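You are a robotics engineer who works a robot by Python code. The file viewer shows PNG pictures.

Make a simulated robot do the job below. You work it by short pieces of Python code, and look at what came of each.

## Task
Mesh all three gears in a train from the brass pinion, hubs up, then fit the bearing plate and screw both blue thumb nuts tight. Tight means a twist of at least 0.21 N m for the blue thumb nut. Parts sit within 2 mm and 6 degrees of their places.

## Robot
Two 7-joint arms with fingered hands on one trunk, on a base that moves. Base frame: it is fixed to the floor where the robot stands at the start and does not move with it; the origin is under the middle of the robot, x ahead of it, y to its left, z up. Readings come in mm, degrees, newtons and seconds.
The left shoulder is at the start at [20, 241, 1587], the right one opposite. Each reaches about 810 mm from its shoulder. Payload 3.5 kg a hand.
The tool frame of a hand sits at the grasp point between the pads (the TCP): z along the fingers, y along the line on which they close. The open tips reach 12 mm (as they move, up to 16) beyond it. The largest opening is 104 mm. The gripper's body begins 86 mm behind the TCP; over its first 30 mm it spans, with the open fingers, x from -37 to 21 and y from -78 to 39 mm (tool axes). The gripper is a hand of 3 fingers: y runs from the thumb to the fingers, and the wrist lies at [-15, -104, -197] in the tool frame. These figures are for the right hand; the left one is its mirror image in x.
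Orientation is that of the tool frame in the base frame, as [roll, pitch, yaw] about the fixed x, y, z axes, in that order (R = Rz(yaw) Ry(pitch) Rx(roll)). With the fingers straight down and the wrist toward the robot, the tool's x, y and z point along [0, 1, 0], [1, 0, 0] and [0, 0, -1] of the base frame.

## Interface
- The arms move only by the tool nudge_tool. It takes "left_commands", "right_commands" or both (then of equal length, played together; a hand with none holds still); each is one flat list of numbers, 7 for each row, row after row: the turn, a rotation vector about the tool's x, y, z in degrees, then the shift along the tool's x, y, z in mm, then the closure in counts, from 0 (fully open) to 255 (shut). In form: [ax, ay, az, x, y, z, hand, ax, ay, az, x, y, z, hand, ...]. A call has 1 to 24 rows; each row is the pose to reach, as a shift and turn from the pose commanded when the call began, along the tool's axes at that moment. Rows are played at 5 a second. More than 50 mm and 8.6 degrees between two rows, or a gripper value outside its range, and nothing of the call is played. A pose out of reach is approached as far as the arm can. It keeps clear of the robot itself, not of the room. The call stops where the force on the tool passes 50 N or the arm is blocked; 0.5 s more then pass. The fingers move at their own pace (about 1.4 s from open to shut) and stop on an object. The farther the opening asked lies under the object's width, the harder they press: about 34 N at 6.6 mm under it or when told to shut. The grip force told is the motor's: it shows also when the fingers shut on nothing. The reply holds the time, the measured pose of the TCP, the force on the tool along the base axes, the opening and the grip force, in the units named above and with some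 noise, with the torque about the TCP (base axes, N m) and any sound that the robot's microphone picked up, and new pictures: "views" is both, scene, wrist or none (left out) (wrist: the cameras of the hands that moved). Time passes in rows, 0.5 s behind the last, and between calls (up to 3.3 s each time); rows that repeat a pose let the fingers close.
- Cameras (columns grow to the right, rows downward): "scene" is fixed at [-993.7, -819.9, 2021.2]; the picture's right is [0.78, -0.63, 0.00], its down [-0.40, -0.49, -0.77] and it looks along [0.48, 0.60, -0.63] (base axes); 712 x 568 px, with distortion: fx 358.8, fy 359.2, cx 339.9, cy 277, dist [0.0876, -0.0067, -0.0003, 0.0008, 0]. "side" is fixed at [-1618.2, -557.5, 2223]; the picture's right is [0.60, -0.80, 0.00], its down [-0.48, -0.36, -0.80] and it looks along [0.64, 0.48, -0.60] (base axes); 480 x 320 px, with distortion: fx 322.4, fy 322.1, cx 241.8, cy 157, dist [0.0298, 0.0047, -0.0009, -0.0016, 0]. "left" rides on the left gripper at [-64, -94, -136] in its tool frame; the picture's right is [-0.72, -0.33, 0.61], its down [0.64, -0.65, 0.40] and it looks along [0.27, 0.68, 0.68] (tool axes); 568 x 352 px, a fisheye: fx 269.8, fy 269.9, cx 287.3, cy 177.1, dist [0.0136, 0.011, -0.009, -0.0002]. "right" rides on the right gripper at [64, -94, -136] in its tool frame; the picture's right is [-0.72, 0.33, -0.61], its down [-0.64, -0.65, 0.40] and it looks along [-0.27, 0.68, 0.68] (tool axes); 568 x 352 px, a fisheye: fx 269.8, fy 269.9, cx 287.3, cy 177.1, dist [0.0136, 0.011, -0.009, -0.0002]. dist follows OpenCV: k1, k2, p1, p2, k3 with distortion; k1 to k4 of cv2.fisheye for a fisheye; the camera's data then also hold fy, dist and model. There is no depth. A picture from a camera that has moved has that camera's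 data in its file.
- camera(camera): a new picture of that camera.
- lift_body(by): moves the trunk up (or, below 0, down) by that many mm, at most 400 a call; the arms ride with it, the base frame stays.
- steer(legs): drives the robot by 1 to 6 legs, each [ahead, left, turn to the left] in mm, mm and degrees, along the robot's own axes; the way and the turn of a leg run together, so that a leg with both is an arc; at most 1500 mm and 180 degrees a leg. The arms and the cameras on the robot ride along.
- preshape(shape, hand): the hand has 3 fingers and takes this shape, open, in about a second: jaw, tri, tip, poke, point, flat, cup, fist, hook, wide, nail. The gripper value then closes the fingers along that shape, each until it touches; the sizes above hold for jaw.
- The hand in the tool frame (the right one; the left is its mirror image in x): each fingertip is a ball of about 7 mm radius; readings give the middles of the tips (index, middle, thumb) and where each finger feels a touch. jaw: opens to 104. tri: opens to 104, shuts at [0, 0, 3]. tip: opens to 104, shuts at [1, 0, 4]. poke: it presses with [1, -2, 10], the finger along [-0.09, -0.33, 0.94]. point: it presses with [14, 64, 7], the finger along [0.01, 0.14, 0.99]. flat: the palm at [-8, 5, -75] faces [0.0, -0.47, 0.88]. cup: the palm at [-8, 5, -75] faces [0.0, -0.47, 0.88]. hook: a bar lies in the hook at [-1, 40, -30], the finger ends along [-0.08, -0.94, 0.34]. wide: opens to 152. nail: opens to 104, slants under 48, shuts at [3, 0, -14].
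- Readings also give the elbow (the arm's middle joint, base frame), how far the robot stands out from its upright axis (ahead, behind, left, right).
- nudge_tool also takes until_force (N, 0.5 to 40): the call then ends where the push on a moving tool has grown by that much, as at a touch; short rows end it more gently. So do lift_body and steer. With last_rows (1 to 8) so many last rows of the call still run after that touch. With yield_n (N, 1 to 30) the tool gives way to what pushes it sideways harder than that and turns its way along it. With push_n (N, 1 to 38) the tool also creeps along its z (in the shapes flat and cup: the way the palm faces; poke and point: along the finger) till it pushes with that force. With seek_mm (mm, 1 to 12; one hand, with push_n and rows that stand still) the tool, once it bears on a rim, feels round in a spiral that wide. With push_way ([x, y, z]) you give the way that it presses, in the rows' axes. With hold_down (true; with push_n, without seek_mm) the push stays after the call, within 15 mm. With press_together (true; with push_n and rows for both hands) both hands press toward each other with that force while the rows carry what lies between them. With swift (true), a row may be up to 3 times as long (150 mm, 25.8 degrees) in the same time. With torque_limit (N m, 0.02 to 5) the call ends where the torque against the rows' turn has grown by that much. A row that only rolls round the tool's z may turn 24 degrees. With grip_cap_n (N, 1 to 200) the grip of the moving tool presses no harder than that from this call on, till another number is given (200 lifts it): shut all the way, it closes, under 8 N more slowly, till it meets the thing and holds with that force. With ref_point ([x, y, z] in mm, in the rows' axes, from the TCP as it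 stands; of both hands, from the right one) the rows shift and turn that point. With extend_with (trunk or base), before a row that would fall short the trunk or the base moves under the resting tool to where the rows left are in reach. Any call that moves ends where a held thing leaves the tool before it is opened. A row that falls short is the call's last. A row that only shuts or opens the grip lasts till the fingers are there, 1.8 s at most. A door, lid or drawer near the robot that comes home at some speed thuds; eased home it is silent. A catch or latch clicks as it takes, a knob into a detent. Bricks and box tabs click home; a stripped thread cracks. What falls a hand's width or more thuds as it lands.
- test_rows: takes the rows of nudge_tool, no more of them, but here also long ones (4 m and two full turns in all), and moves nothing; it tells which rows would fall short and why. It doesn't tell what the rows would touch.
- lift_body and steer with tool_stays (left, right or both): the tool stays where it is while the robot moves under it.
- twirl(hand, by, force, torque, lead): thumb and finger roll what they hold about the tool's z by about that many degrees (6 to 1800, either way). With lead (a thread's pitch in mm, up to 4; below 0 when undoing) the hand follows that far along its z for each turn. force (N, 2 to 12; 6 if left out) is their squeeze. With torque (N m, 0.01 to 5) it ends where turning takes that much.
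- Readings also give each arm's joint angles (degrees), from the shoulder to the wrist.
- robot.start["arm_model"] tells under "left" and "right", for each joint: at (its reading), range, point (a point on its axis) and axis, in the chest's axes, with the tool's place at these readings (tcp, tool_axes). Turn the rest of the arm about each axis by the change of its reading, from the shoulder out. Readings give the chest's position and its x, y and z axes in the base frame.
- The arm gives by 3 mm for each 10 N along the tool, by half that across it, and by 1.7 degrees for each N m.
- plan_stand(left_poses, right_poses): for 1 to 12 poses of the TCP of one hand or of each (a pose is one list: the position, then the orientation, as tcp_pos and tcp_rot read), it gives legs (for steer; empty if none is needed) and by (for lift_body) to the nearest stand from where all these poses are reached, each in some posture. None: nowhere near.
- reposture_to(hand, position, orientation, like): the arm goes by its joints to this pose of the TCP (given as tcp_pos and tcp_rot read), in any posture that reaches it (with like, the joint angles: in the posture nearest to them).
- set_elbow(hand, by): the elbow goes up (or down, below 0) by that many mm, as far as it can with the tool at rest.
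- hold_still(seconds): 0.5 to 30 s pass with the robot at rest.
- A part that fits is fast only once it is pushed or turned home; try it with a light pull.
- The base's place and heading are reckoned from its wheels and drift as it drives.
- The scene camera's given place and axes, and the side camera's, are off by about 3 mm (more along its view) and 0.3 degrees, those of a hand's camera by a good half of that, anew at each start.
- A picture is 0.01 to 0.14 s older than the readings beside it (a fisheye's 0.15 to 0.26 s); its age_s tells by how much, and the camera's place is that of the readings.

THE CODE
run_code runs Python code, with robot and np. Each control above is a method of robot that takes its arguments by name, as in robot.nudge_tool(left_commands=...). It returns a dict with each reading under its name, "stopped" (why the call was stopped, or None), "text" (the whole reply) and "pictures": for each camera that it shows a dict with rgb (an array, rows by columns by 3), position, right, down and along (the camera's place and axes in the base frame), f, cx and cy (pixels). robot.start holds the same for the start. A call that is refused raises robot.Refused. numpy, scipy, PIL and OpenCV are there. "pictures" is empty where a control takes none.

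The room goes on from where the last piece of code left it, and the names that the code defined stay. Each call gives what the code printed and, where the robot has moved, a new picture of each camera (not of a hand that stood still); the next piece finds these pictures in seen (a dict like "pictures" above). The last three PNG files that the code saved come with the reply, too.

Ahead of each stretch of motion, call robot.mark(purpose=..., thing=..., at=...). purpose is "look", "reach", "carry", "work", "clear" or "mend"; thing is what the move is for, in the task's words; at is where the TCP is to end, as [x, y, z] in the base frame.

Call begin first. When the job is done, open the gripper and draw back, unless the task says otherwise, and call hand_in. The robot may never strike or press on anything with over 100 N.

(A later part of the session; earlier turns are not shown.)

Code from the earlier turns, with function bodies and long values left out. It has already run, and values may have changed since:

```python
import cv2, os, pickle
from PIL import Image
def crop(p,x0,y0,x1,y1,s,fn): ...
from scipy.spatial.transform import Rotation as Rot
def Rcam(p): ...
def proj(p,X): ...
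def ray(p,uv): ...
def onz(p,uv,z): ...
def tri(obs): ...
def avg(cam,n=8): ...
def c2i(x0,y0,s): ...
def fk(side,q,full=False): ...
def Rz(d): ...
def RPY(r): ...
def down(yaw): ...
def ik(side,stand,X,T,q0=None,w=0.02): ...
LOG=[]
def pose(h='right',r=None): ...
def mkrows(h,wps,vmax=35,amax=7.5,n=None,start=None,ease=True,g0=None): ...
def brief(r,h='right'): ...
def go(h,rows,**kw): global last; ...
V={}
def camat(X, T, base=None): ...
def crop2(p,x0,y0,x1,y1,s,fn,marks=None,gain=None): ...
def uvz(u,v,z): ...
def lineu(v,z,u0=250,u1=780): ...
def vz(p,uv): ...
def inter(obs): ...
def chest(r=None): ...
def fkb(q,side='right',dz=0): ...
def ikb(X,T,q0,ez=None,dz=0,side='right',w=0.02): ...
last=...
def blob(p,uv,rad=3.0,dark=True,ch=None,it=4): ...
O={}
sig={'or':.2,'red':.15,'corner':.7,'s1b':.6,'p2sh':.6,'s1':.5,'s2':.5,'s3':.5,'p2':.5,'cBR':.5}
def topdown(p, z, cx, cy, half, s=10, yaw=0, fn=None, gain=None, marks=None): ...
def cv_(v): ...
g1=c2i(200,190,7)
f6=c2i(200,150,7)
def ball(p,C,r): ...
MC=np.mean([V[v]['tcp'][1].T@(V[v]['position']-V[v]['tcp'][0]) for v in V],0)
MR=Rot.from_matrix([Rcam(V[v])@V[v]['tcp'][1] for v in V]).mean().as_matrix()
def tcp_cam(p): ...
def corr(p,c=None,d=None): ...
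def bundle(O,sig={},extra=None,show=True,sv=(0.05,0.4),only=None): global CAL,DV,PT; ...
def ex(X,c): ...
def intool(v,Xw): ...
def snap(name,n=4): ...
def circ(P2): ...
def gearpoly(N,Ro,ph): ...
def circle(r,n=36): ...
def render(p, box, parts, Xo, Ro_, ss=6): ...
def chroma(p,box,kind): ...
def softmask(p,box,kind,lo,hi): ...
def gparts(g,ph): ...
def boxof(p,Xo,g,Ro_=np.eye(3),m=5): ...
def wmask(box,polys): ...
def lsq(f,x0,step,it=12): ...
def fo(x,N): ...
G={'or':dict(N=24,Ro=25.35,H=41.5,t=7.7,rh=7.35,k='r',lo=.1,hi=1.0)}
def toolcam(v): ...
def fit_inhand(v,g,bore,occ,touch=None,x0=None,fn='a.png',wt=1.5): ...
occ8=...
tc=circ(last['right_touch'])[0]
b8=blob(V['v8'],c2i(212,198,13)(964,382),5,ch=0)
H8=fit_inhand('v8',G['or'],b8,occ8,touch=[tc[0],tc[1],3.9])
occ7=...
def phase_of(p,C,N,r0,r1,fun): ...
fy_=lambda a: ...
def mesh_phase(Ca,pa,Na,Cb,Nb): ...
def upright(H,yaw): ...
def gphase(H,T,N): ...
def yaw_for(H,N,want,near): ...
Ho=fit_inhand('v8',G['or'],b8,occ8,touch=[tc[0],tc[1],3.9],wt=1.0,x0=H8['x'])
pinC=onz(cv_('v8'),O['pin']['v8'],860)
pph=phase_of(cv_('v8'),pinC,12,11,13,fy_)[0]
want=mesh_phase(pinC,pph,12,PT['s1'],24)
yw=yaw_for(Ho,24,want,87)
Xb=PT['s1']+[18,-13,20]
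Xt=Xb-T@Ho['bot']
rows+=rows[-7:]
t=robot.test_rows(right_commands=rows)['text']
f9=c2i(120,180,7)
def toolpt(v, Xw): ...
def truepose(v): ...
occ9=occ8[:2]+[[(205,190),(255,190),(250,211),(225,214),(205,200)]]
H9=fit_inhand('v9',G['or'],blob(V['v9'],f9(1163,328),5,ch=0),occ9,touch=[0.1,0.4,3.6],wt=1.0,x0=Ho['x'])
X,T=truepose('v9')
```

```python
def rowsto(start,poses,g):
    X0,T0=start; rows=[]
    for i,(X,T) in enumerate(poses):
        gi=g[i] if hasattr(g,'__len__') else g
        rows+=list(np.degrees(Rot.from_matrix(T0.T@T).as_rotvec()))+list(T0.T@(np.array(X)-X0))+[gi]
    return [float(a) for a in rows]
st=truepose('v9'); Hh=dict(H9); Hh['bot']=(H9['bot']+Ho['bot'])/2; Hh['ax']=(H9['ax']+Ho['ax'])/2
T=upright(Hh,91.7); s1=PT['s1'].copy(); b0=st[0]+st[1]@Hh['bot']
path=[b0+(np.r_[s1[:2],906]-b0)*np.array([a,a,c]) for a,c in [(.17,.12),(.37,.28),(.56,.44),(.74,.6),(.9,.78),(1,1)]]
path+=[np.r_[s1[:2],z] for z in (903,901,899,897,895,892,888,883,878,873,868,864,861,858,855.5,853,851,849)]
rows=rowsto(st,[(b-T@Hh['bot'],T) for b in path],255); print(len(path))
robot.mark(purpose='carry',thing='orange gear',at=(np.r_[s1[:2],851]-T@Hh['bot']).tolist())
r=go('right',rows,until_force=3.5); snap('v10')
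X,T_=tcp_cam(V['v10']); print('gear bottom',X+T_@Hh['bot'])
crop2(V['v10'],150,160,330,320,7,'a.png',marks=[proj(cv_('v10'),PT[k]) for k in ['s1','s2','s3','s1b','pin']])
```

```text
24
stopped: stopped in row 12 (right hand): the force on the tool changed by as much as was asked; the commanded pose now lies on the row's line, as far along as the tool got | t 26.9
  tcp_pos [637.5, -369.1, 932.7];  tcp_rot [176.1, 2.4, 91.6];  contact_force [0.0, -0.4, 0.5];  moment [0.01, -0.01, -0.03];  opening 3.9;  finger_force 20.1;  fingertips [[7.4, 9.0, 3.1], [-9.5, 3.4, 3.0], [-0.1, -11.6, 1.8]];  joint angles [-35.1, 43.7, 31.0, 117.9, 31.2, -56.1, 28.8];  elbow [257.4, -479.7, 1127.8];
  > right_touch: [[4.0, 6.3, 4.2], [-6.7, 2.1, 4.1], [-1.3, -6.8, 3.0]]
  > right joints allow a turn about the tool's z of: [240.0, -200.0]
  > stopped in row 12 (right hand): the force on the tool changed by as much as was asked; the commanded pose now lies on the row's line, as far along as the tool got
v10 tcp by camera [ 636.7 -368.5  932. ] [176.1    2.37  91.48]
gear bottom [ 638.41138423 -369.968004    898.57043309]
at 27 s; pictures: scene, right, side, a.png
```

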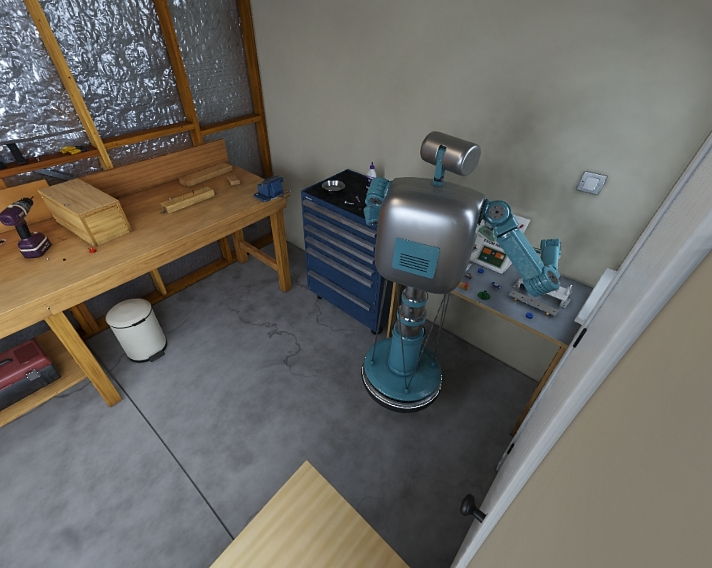

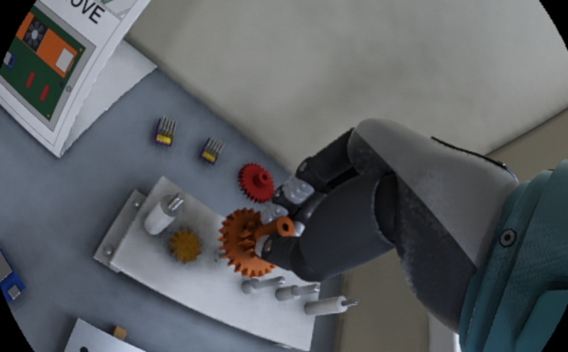

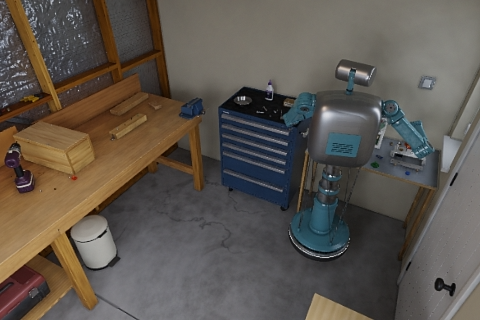

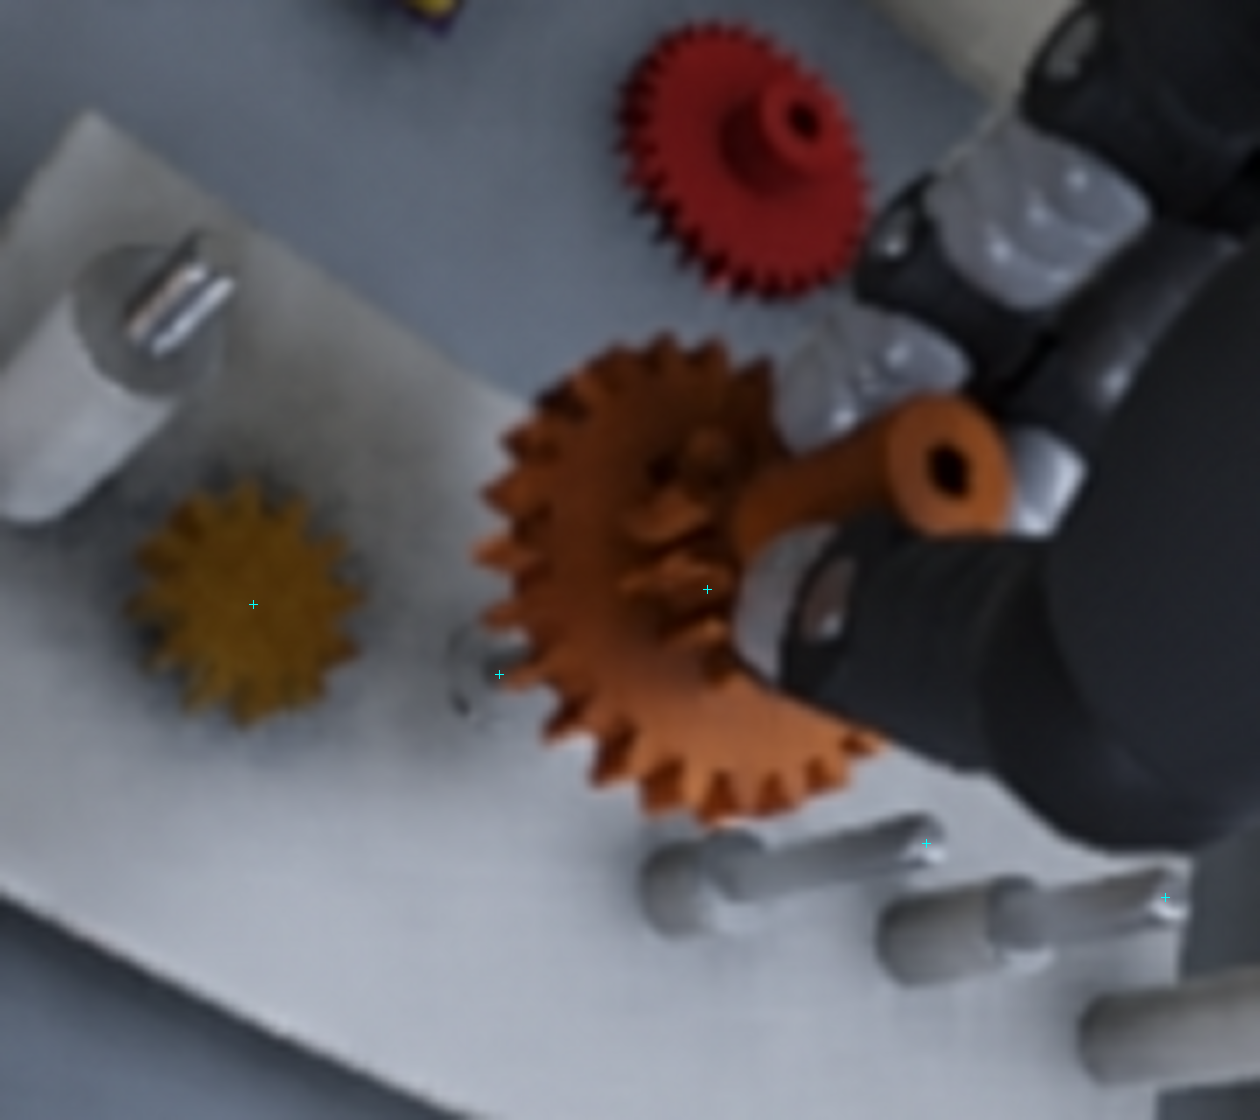

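```python
f10=c2i(150,160,7)
O['red']['v10']=blob(V['v10'],f10(801,120),4,ch=0); O['cBL']['v10']=f10(92,110)
O['s2']['v10']=f10(925,840);O['s3']['v10']=f10(1165,896);O['pin']['v10']=f10(254,604);O['p1']['v10']=f10(214,252)
bundle(O,sig=sig,extra=ex,sv=(0.07,0.8),only=['s1','s1b','s2','s3','pin','p1','red'])
occ10=occ8[:2]+[[(235,190),(275,190),(275,205),(262,206),(240,203)]]
tc=circ(last['right_touch'])[0]; print(tc)
H10=fit_inhand('v10',G['or'],blob(V['v10'],f10(948,468),5,ch=0),occ10,touch=[tc[0],tc[1],3.6],wt=1.0,x0=Ho['x'])
X,T=truepose('v10'); print('true pose',X,'gear bottom',X+T@H10['bot'],'axis',T@H10['ax'],'s1',PT['s1'])
print('commanded',rows[11*7:11*7+7], st[0]+st[1]@np.array(rows[11*7+3:11*7+6]))
for r_ in LOG[-3:]:
    c_,C_=chest(r_); print(r_['right_tcp_pos'],np.round(C_@fk('right',r_['right_joint angles'])[0]+c_,1),c_,r_['robot x, y, heading'])
```

```text
cal [-1.20e-02 -2.60e-02  2.41e-01 -1.08e-01 -1.53e+00  2.51e-01  2.04e-01
  3.20e-02 -5.25e-01 -1.00e-03] sd [0.15 0.16 0.17 0.61 0.6  1.24 0.77 0.77 0.77 0.  ] cost 37.6
{'v1': [0.1, 0.3, 0.2], 'v10': [-0.1, -0.2, -0.3], 'v2': [-1.8, -0.0, 0.4], 'v3': [0.0, -0.3, -0.1], 'v4': [-0.1, -0.3, 0.1], 'v5': [0.2, 0.9, -1.5], 'v6': [-0.1, 0.3, 1.2], 'v7': [0.2, 0.3, 0.1], 'v8': [0.9, -0.1, -0.5], 'v9': [0.1, -0.9, 0.2]}
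red [ 782.8 -379.5  820.1] [1.  0.9 1.4] [[-0.2, -0.0], [-0.0, -0.0], [-0.0, -0.0], [0.1, -0.1], [-0.0, 0.0], [-0.0, -0.0], [0.1, 0.0], [0.1, 0.1], [-0.0, 0.1]]
s1 [ 639.7 -372.1  897.5] [0.9 0.8 1.6] [[-0.1, -0.1], [0.2, 0.0], [-0.2, 0.1], [0.1, -0.1]]
s2 [ 631.8 -410.3  896.6] [0.9 0.9 1.5] [[-0.1, 0.1], [0.5, 0.1], [-0.6, -0.1], [-0.0, -0.0], [0.2, -0.1]]
s3 [ 645.9 -446.8  897. ] [0.9 1.  1.6] [[0.0, -0.1], [0.7, 0.3], [-0.4, 0.2], [-0.2, -0.2], [0.1, -0.2]]
s1b [ 640.  -372.2  850.7] [1.  0.9 2.1] [[0.4, 0.1], [0.5, -0.4], [0.0, -0.0], [-0.7, 0.3]]
pin [ 623.  -339.9  857.7] [1.  0.8 1.9] [[0.2, -0.0], [0.1, 0.2], [-0.2, 0.1], [-0.0, -0.3]]
p1 [ 622.6 -309.3  911. ] [1.  0.8 1.6] [[0.1, -0.2], [-0.1, -0.1], [-0.1, -0.2], [0.2, 0.5]]
[0.21676279 0.20848529]
v10 cost [52.4, 52.6, 52.4] top [-1.45  2.1  -7.66] bottom [-0.05 -0.98 33.71] tilt [ 4.3 -1.9] phase 14.8
true pose [ 636.5101592  -368.69088983  931.64197773] gear bottom [ 637.83397678 -370.09852559  897.97802786] axis [0.00687109 0.00777523 0.99994617] s1 [ 639.69530065 -372.1064276   897.49109122]
commanded [0.11768442744523508, -0.003800616597219798, -0.0785453658561444, 15.744157799301703, -20.056443723028615, 24.53751328719187, 255.0] [ 637.85284888 -370.55944472  925.41374894]
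[690.0, -405.2, 963.2] [ 689.  -405.   962.1] [ 142.5  -24.4 1308.1] [123.9, -34.4, 25.5]
[657.5, -384.5, 951.6] [ 655.9 -384.6  950.5] [ 142.3  -24.4 1308.1] [123.9, -34.4, 25.5]
[637.5, -369.1, 932.7] [ 637.7 -369.4  931.9] [ 142.1  -24.3 1308.1] [123.9, -34.4, 25.5]
at 27 s; pictures: a.png
```

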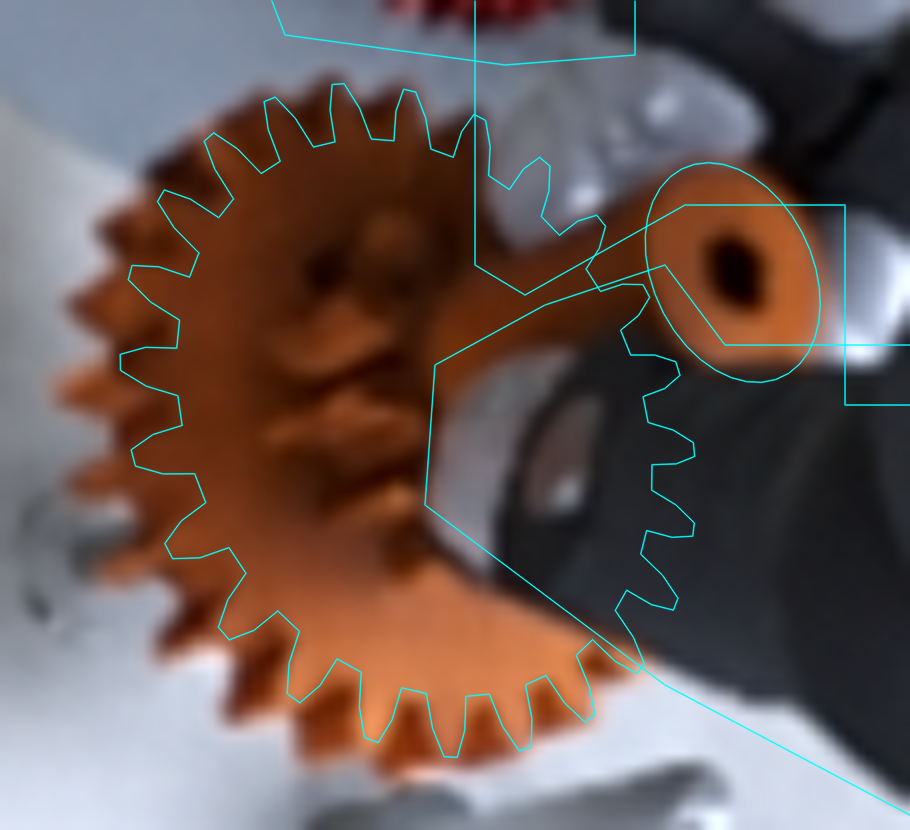

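```python
st=truepose('v10'); X,T=st; d=PT['s1']-(X+T@H10['bot']); d[2]=0; print(d)
path=[X+d*.6+[0,0,1.2],X+d+[0,0,1.2]]+[X+d+[0,0,z] for z in (0.3,-1,-2.5,-4,-6,-9,-13,-18,-23,-28,-32,-35,-38,-40.5,-43,-45,-47,-49)]
robot.mark(purpose='carry',thing='orange gear',at=(X+d+[0,0,-47]).tolist())
r=go('right',rowsto(st,[(p_,T) for p_ in path],255),until_force=4); snap('v11')
X,T_=tcp_cam(V['v11']); print('gear bottom',X+T_@H10['bot'])
crop2(V['v11'],150,160,330,320,7,'a.png',marks=[proj(cv_('v11'),PT[k]) for k in ['s1','s2','s3','s1b','pin']])
```

```text
[ 1.86132387 -2.00790202  0.        ]
stopped: None | t 31.3
  tcp_pos [639.4, -372.1, 884.0];  tcp_rot [176.0, 2.3, 91.4];  contact_force [1.3, 0.6, 2.1];  moment [0.03, -0.02, -0.02];  opening 4.5;  finger_force 20.1;  fingertips [[7.3, 9.5, 4.2], [-10.6, 3.9, 4.5], [0.4, -11.0, 1.5]];  joint angles [-31.7, 40.9, 24.7, 110.3, 27.1, -49.1, 27.1];  elbow [261.0, -463.9, 1115.0];
  > right_touch: [[4.8, 7.4, 3.7], [-5.4, 2.9, 3.2], [-0.8, -6.5, 2.1]]
  > right joints allow a turn about the tool's z of: [230.0, -30.0]
v11 tcp by camera [ 639.5 -372.5  883.3] [175.99   2.32  91.47]
gear bottom [ 640.95150251 -373.88834723  849.66231883]
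at 31 s; pictures: scene, right, side, a.png
```

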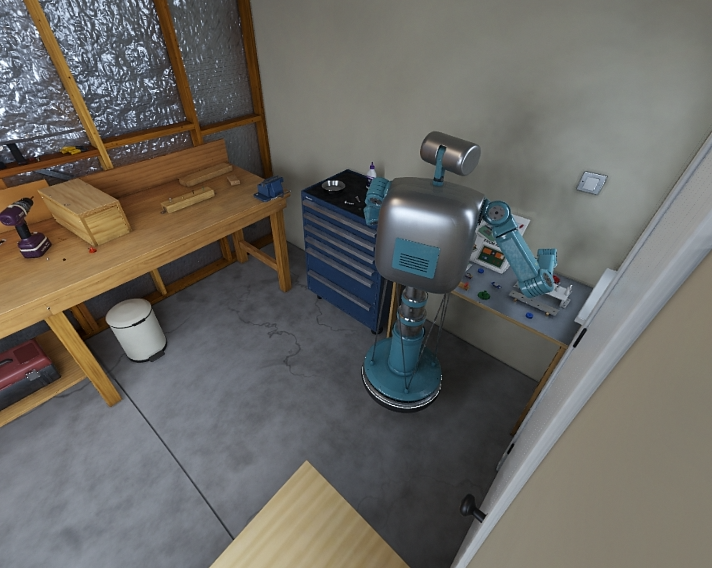

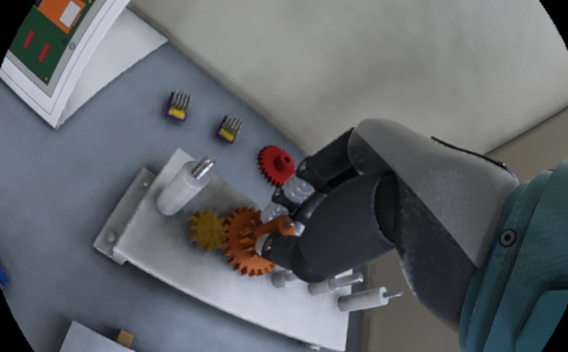

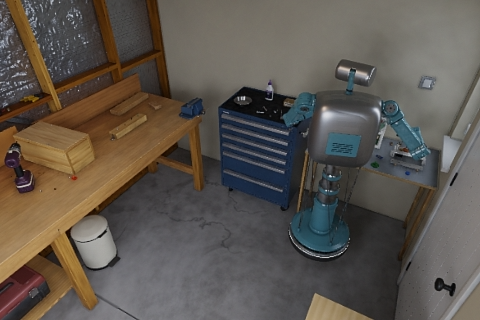

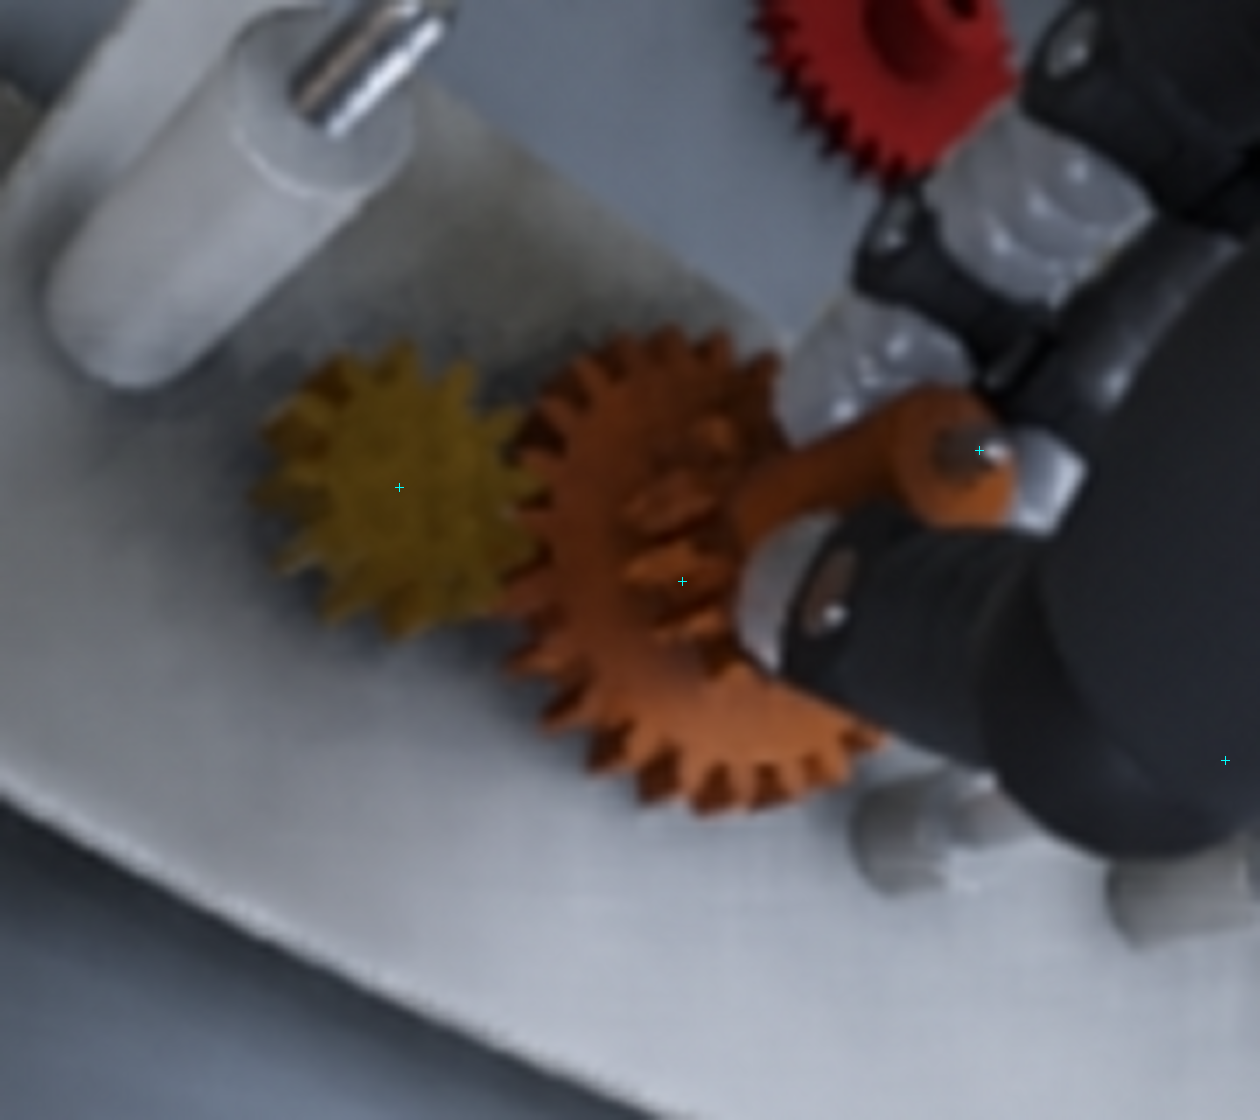

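```python
def camat(X,T):
    p=dict(V['v1']); p['position']=np.array(X,float)+T@MC; p['right'],p['down'],p['along']=MR@T.T; return corr(p)
gr=np.array([402.5,-239.5,830.])
st=tcp_cam(V['v11']); X,T=st
for yw,Xl in [(120,[440,-270,885]),(135,[430,-280,885]),(150,[420,-285,885]),(105,[445,-260,885])]:
    Tg=down(yw)
    rows=mkrows('right',[(X+[0,0,48],T,130),([560,-345,940],down((91+yw)/2),100),(Xl,Tg,60),(gr+[0,0,22],Tg,150),(gr+[0,0,-5],Tg,150)],vmax=35,start=st)
    print(yw,len(rows)//7,robot.test_rows(right_commands=rows)['text'].split('\n')[0])
    p=camat(Xl,Tg); print('   ',np.round(proj(p,[gr,PT['s1'],PT['h1'],[547,-116,812]])).tolist())
```

```text
120 13 every row is in reach
    [[179.0, 230.0], [429.0, 235.0], [308.0, 269.0], [243.0, 97.0]]
135 14 every row is in reach
    [[194.0, 203.0], [437.0, 271.0], [309.0, 278.0], [279.0, 111.0]]
150 15 every row is in reach
    [[217.0, 192.0], [443.0, 314.0], [312.0, 294.0], [312.0, 137.0]]
105 13 every row is in reach
    [[182.0, 262.0], [418.0, 199.0], [309.0, 257.0], [208.0, 91.0]]
at 31 s; pictures: scene, side
```

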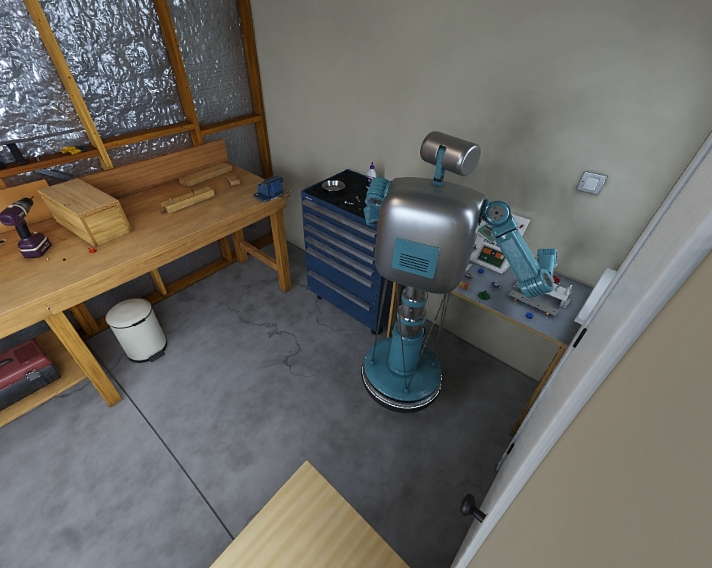

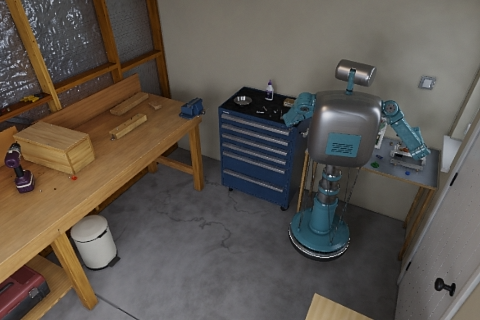

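```python
st=tcp_cam(V['v11']); X,T=st
robot.mark(purpose='clear',thing='orange gear',at=[630,-370,935])
rows=[0,0,0,0,0,0,165.]+mkrows('right',[(X+[0,0,30],T,150),([628,-369,938],down(94),130)],vmax=25,start=st,g0=165)
r=go('right',rows); snap('v12')
if not r['stopped']:
    robot.mark(purpose='reach',thing='green gear',at=[432,-258,880])
    rows=mkrows('right',[([550,-340,932],down(101),130),([432,-258,880],down(110),130)],vmax=35,start=tcp_cam(V['v12'])); rows+=rows[-7:]
    r=go('right',rows); snap('v13')
    crop2(V['v12'],130,160,370,340,5,'a.png'); crop2(V['v13'],130,160,340,340,6,'b.png',marks=[proj(cv_('v13'),gr)])
```

```text
stopped: None | t 33.8
  tcp_pos [628.2, -368.7, 937.1];  tcp_rot [179.9, 0.4, 94.3];  contact_force [-0.7, -1.3, -0.5];  moment [0.02, 0.01, -0.02];  opening 48.7;  finger_force 0.0;  fingertips [[5.9, 32.4, 4.5], [-11.1, 32.5, 4.2], [-1.2, -32.7, 2.6]];  joint angles [-37.7, 46.5, 33.8, 117.8, 39.8, -57.3, 25.4];  elbow [261.5, -485.7, 1142.9];
  > right joints allow a turn about the tool's z of: [80.0, -200.0]
v12 tcp by camera [ 627.3 -367.1  937.8] [179.78   0.41  94.27]
stopped: None | t 36.1
  tcp_pos [432.5, -259.3, 882.4];  tcp_rot [180.0, -0.1, 110.1];  contact_force [-0.8, -0.2, 0.9];  moment [0.01, -0.05, -0.01];  opening 49.3;  finger_force 0.1;  fingertips [[5.9, 32.4, 4.5], [-11.1, 32.5, 4.2], [-1.2, -32.7, 2.6]];  joint angles [-57.6, 17.2, 18.7, 140.0, 19.0, -44.8, 9.9];  elbow [92.1, -421.7, 1144.9];
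  > right joints allow a turn about the tool's z of: [30.0, -290.0]
v13 tcp by camera [ 430.3 -259.1  880.5] [ 1.7998e+02 -1.3000e-01  1.1011e+02]
at 36 s; pictures: scene, right, side, a.png, b.png
```

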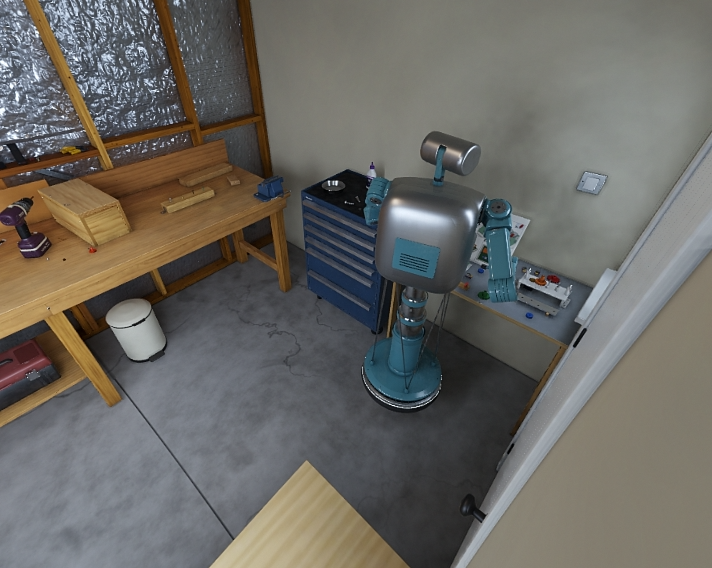

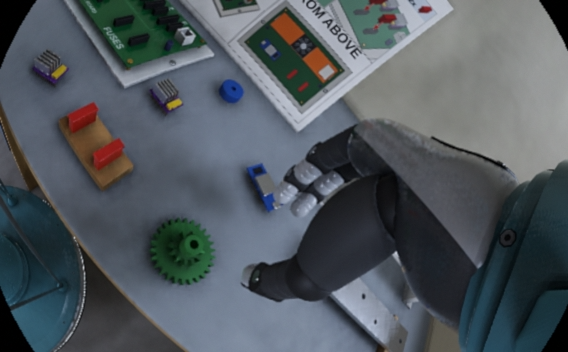

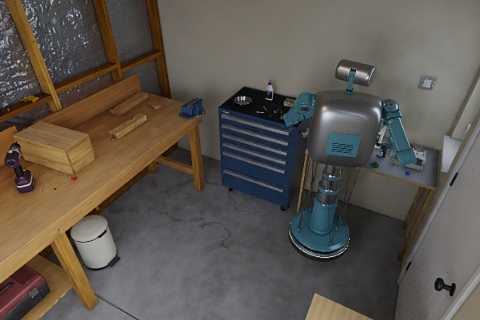

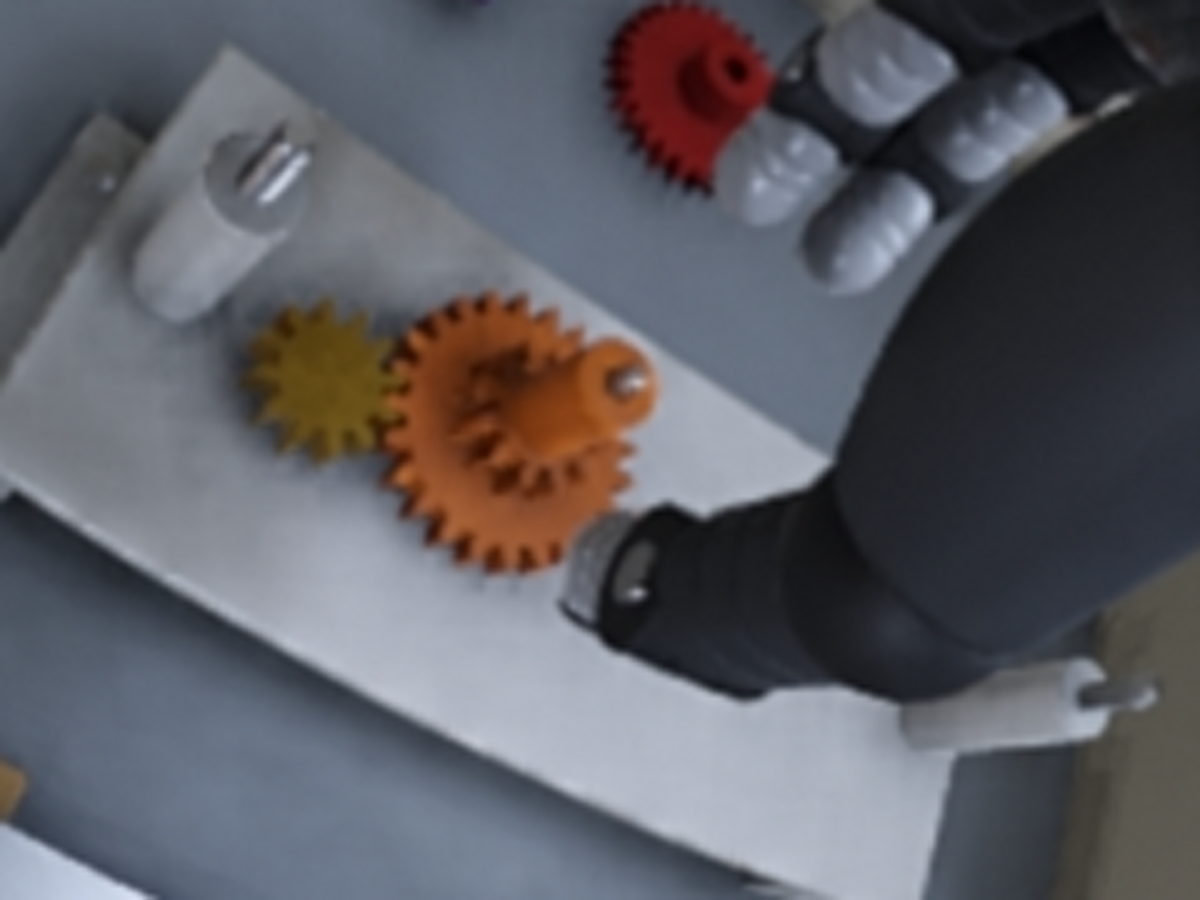

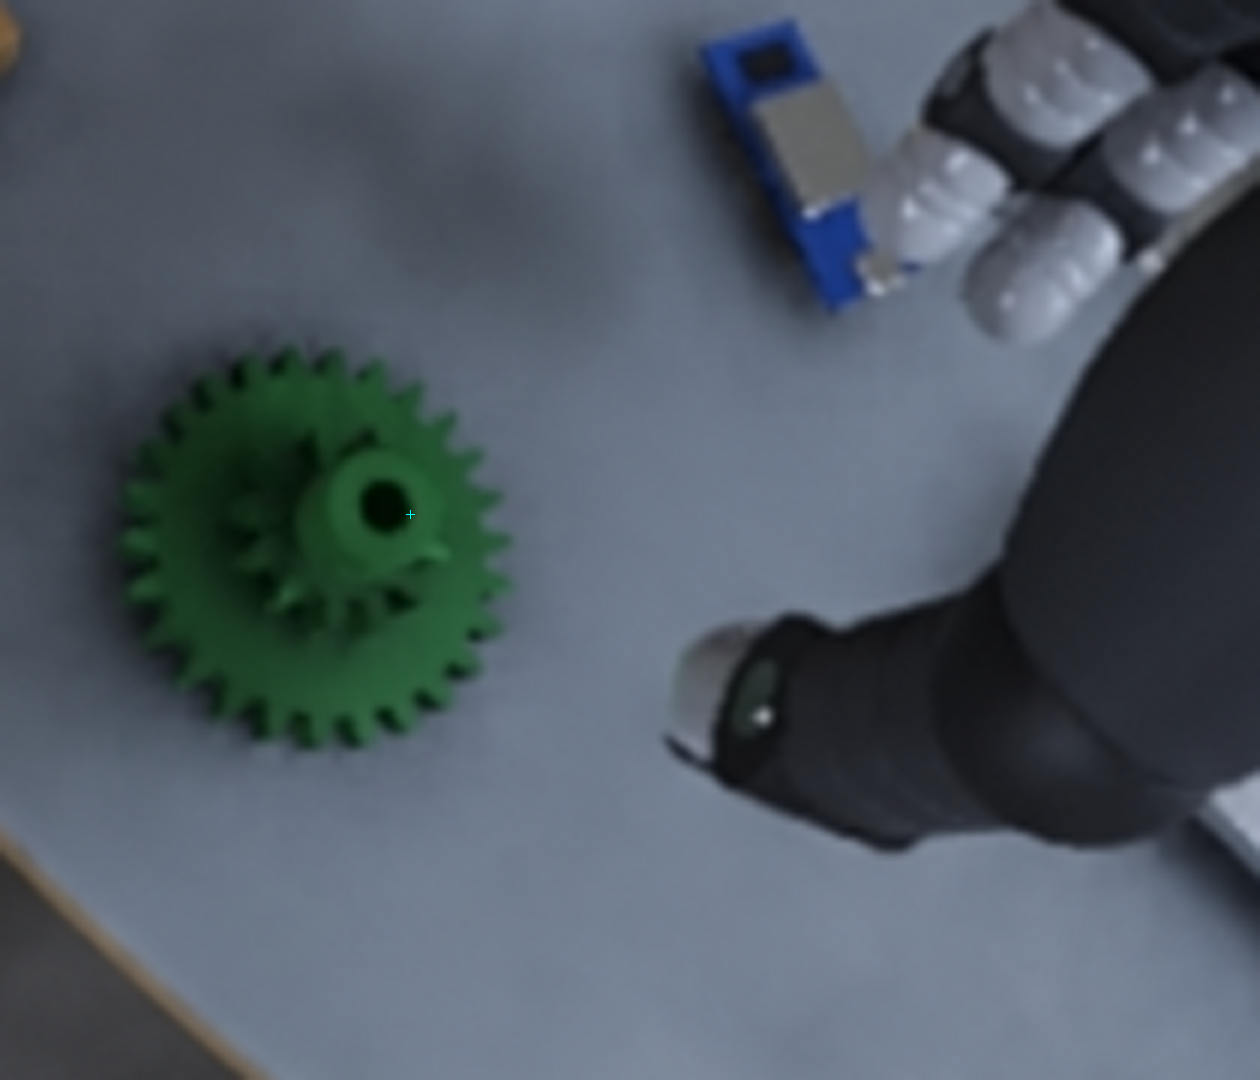

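```python
f12=c2i(130,160,5); f13=c2i(130,160,6)
O['red']['v12']=blob(V['v12'],f12(735,71),3.5,ch=0);O['cBL']['v12']=f12(228,45);O['s1']['v12']=f12(629,380);O['pin']['v12']=f12(328,377);O['p2']['v12']=f12(1146,692);O['p2sh']['v12']=f12(1092,697)
O['gr']={'v1':blob(V['v1'],c2i(70,280,8)(350,338),5,ch=1),'v13':blob(V['v13'],f13(385,506),7,ch=1)}
O['nutA']={'v1':blob(V['v1'],(167.5,182),3.5,ch=2),'v13':blob(V['v13'],(233,90),3.5,ch=2)}
O['sign']={'v1':g1(219,181),'v13':(297.3,131.5)}
sig.update(gr=.2,nutA=.3,sign=.6)
print(O['nutA'])
bundle(O,sig=sig,extra=ex,sv=(0.07,0.8),only=['s1','s2','s3','pin','p1','p2','red','gr','nutA','sign','or'])
ZT=PT['or'][2]-41.5; print('table',ZT)
gg=dict(N=28,Ro=29.3,H=32,t=7.7,rh=8)
p=cv_('v13'); b=boxof(p,PT['gr'],gg); ch=chroma(p,b,'g'); print(np.percentile(ch,[5,20,50,70,90]))
m=softmask(p,b,'g',0.05,0.45)
def fo(x,N):
    top=onz(p,O['gr']['v13'],ZT+x[1]); return ((render(p,b,gparts(dict(N=N,Ro=x[0],H=x[1],t=7.7,rh=8),x[2]),top+[x[3],x[4],0],np.eye(3))-m)).ravel()
for N in (27,28,29,30):
    ph=min(np.linspace(0,2*np.pi/N,8,endpoint=False),key=lambda a:(fo([28,32,a,0,0],N)**2).sum())
    x,cst=lsq(lambda x:fo(list(x)+[0,0],N),[28,32,ph],[.2,.3,.01],8); print(N,np.round(x,2),round(cst,1),onz(p,O['gr']['v13'],ZT+x[1]))
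crop2(V['v13'],200,65,265,115,12,'a.png',marks=[O['nutA']['v13']]);crop2(V['v1'],140,160,200,205,12,'b.png',marks=[O['nutA']['v1']])
```

```text
{'v1': (np.float64(167.84), np.float64(180.61)), 'v13': (np.float64(233.51), np.float64(88.33))}
cal [ 0.009  0.004  0.163 -0.031 -1.644  0.186  0.106 -0.088 -0.622 -0.002] sd [0.15 0.15 0.15 0.61 0.6  1.23 0.75 0.76 0.76 0.  ] cost 50.3
{'v1': [0.1, 0.6, 0.5], 'v10': [-0.2, 0.1, -0.2], 'v12': [0.5, -1.0, -1.5], 'v13': [0.1, -0.3, -0.0], 'v2': [-2.1, 0.1, 0.6], 'v3': [0.1, -0.4, -0.0], 'v4': [-0.0, -0.3, 0.2], 'v5': [0.2, 1.0, -1.5], 'v6': [-0.1, 0.4, 1.1], 'v7': [0.1, 0.4, 0.1], 'v8': [0.7, 0.1, -0.2], 'v9': [-0.1, -0.6, 0.4]}
or [ 780.9 -488.8  839.5] [0.9 0.9 1.5] [[-0.1, -0.1], [-0.0, -0.0], [0.1, -0.0], [0.0, 0.1], [-0.2, 0.1], [0.1, -0.1]]
red [ 783.  -379.3  819.8] [0.9 0.9 1.4] [[-0.2, -0.0], [-0.0, -0.0], [-0.0, -0.0], [0.1, -0.1], [-0.0, 0.0], [-0.0, -0.0], [0.1, 0.0], [0.0, 0.1], [-0.0, 0.1], [0.1, 0.0]]
s1 [ 639.4 -371.8  897.6] [0.9 0.7 1.5] [[-0.1, -0.1], [0.2, 0.1], [-0.2, 0.1], [0.1, 0.0], [-0.0, -0.2]]
s2 [ 631.5 -410.   896.8] [0.9 0.9 1.5] [[-0.0, 0.1], [0.5, 0.1], [-0.7, -0.1], [-0.1, 0.0], [0.3, 0.0]]
s3 [ 645.6 -446.6  897.1] [0.9 1.  1.6] [[0.0, -0.1], [0.7, 0.3], [-0.5, 0.1], [-0.2, -0.2], [0.2, -0.1]]
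p2 [ 651.4 -488.6  910.8] [1.  1.3 1.7] [[0.2, 0.2], [0.5, 0.4], [-0.6, -0.0], [0.0, -0.6]]
pin [ 622.6 -339.4  858.8] [1.  0.7 1.8] [[0.2, -0.1], [0.0, 0.2], [-0.1, 0.0], [0.2, -0.5], [-0.4, 0.3]]
p1 [ 622.3 -308.9  911.4] [1.  0.7 1.6] [[0.1, -0.2], [-0.1, -0.1], [-0.1, -0.2], [0.2, 0.5]]
gr [ 401.1 -237.3  828.1] [1.2 0.9 3. ] [[0.0, 0.0], [-0.0, -0.0]]
nutA [ 552.6 -114.1  811.7] [2.1 1.3 2.7] [[-0.0, -0.0], [0.0, 0.0]]
sign [ 622.6 -195.6  801.3] [3.4 1.2 3.7] [[-0.4, -0.5], [0.4, 0.5]]
table 797.9681611563498
[-0.02631579 -0.01796407  0.37184873  0.57954544  0.65568858]
27 [27.47 33.61  0.15] 87.2 [ 399.63622587 -237.18624682  831.57705931]
28 [27.47 32.77  0.14] 80.2 [ 399.98931876 -237.20994731  830.73477401]
29 [2.738e+01 3.201e+01 3.000e-02] 87.0 [ 400.30671308 -237.23125162  829.97764587]
30 [27.29 32.45 -0.  ] 84.4 [ 400.12083456 -237.21877499  830.42104971]
at 36 s; pictures: a.png, b.png
```

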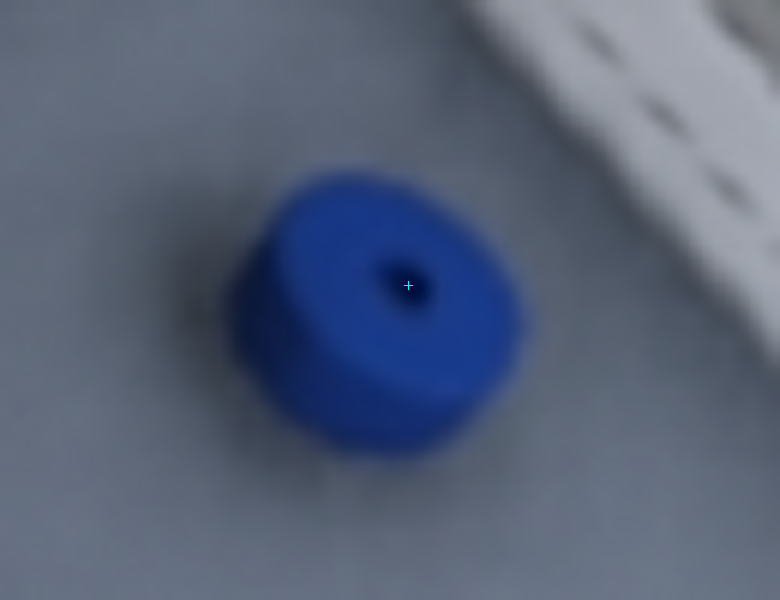

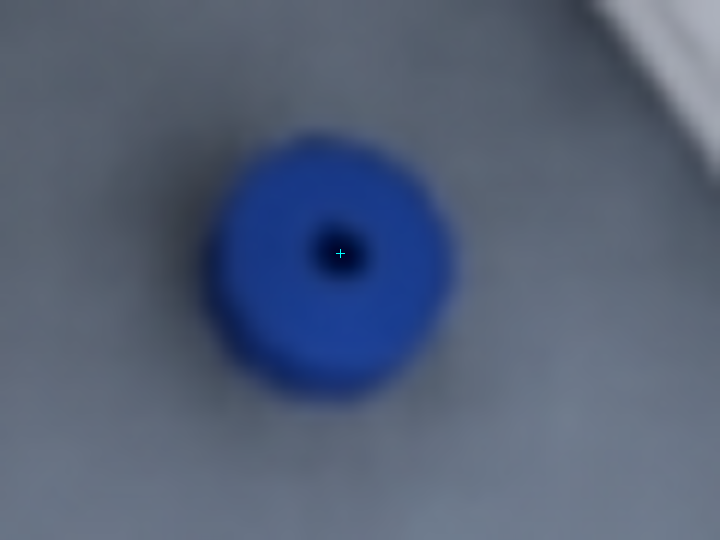

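```python
for N in (25,26):
    ph=min(np.linspace(0,2*np.pi/N,8,endpoint=False),key=lambda a:(fo([28,32,a,0,0],N)**2).sum())
    x,cst=lsq(lambda x:fo(list(x)+[0,0],N),[28,32,ph],[.2,.3,.01],8); print(N,np.round(x,2),round(cst,1),onz(p,O['gr']['v13'],ZT+x[1]))
    if N==26: xg=x
lum=lambda a:a.mean(1)
print('red',[(N,np.round(phase_of(cv_('v6'),np.r_[PT['red'][:2],ZT+7.7],N,24.5,26.5,lambda a:a[:,0]),1)) for N in (25,26,27,28)])
gt=onz(p,O['gr']['v13'],ZT+xg[1])
print('green small',[(N,np.round(phase_of(cv_('v13'),np.r_[gt[:2],ZT+17],N,11,13,lambda a:a[:,1]),1)) for N in (10,11,12,13)])
print('or small',[(N,np.round(phase_of(cv_('v12'),np.r_[PT['s1'][:2],868],N,11,13,lambda a:a[:,0]),1)) for N in (10,11,12,13)])
print('or big',[(N,np.round(phase_of(cv_('v12'),np.r_[PT['s1'][:2],858],N,23,25,lambda a:a[:,0]-a[:,2]),1)) for N in (24,)], phase_of(cv_('v12'),onz(cv_('v12'),O['pin']['v12'],859),12,11,13,fy_))
Image.fromarray(np.hstack([topdown(cv_('v13'),ZT+17,gt[0],gt[1],20,12,gain=(0,150),marks=[(gt[0],gt[1],14)]),topdown(cv_('v12'),868,PT['s1'][0],PT['s1'][1],20,12,gain=(0,200),marks=[(PT['s1'][0],PT['s1'][1],14)]),topdown(cv_('v1'),ZT+17,gt[0],gt[1],20,12,gain=(0,150),marks=[(gt[0],gt[1],14)])])).save('a.png')
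```

```text
25 [2.748e+01 3.404e+01 2.000e-02] 99.6 [ 399.455103  -237.1740894  832.0091188]
26 [27.59 32.22  0.15] 25.4 [ 400.21657409 -237.22520127  830.19266788]
red [(25, array([2.8, 6.1])), (26, array([ 0.8, 13.9])), (27, array([ 8.6, 42.5])), (28, array([11.8,  5.3]))]
green small [(10, array([33.5,  1.9])), (11, array([27.8, 14.9])), (12, array([13.9, 12.2])), (13, array([3.4, 6.4]))]
or small [(10, array([25.7, 16.5])), (11, array([ 5.7, 27.8])), (12, array([20. , 17.7])), (13, array([6.2, 8.9]))]
or big [(24, array([14.9, 24.7]))] (np.float64(9.865931956532245), np.float64(20.028500501458318))
at 36 s; pictures: a.png
```

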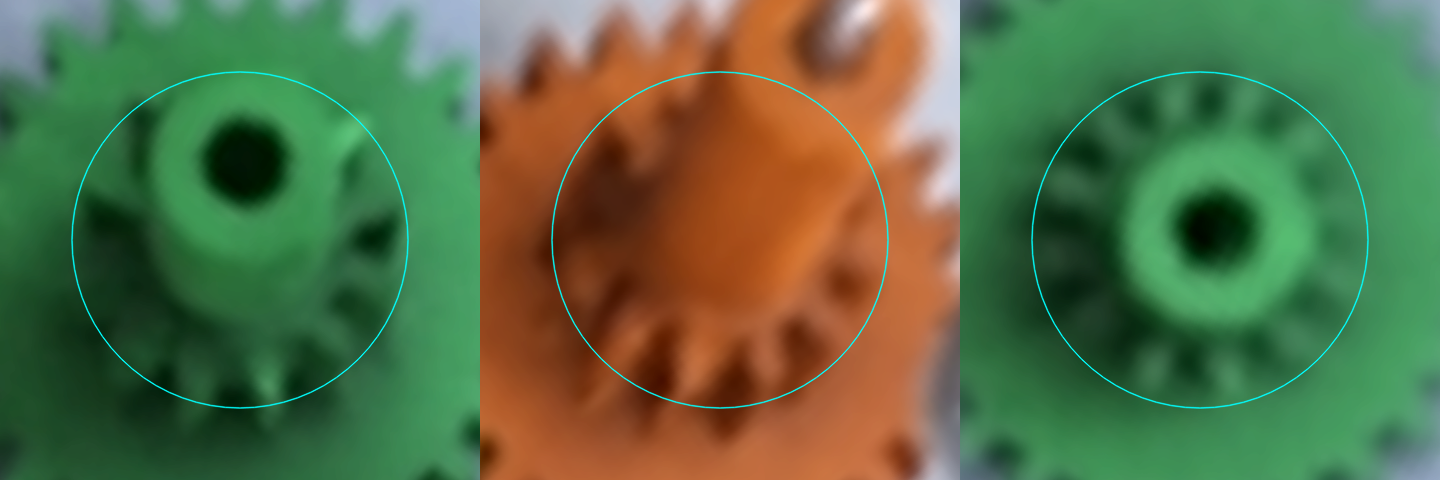

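```python
G['gr']=dict(N=26,Ro=27.6,H=32.2,t=7.7,rh=7.9,k='g',lo=.05,hi=.45)
T=down(110); Xg=np.r_[gt[:2],829.0]-T@np.array([-0.5,0,0]); st=truepose('v13')
rows=mkrows('right',[(Xg+[2,-1,24],T,140),(Xg+[0,0,12],T,150),(Xg,T,155)],vmax=16,start=st,g0=130); rows+=rows[-7:]
t=robot.test_rows(right_commands=rows)['text']; print(len(rows)//7,t)
if 'every row' in t:
    robot.mark(purpose='reach',thing='green gear',at=Xg.tolist())
    r=go('right',rows,grip_cap_n=15); snap('v14')
    crop2(V['v14'],210,170,340,290,9,'a.png',marks=[proj(cv_('v14'),gt)])
```

```text
8 every row is in reach
right fingertips at the last pose, as now bent (base frame): [[430.0, -220.0, 826.0], [436.0, -236.0, 826.0], [372.0, -248.0, 827.0]]
stopped: None | t 37.8
  tcp_pos [401.8, -236.6, 830.7];  tcp_rot [-179.9, -0.1, 110.1];  contact_force [0.0, 0.1, 0.3];  moment [-0.05, -0.01, 0.0];  opening 41.4;  finger_force 0.1;  fingertips [[5.6, 28.2, 3.8], [-11.2, 27.6, 3.9], [-0.9, -28.0, 3.5]];  joint angles [-56.6, 12.5, 8.8, 131.9, 7.3, -36.1, 11.9];  elbow [77.6, -398.6, 1136.4];
  > right joints allow a turn about the tool's z of: [20.0, -60.0]
v14 tcp by camera [ 401.7 -236.9  829.5] [ 1.7995e+02 -1.1000e-01  1.1009e+02]
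at 38 s; pictures: scene, right, side, a.png
```

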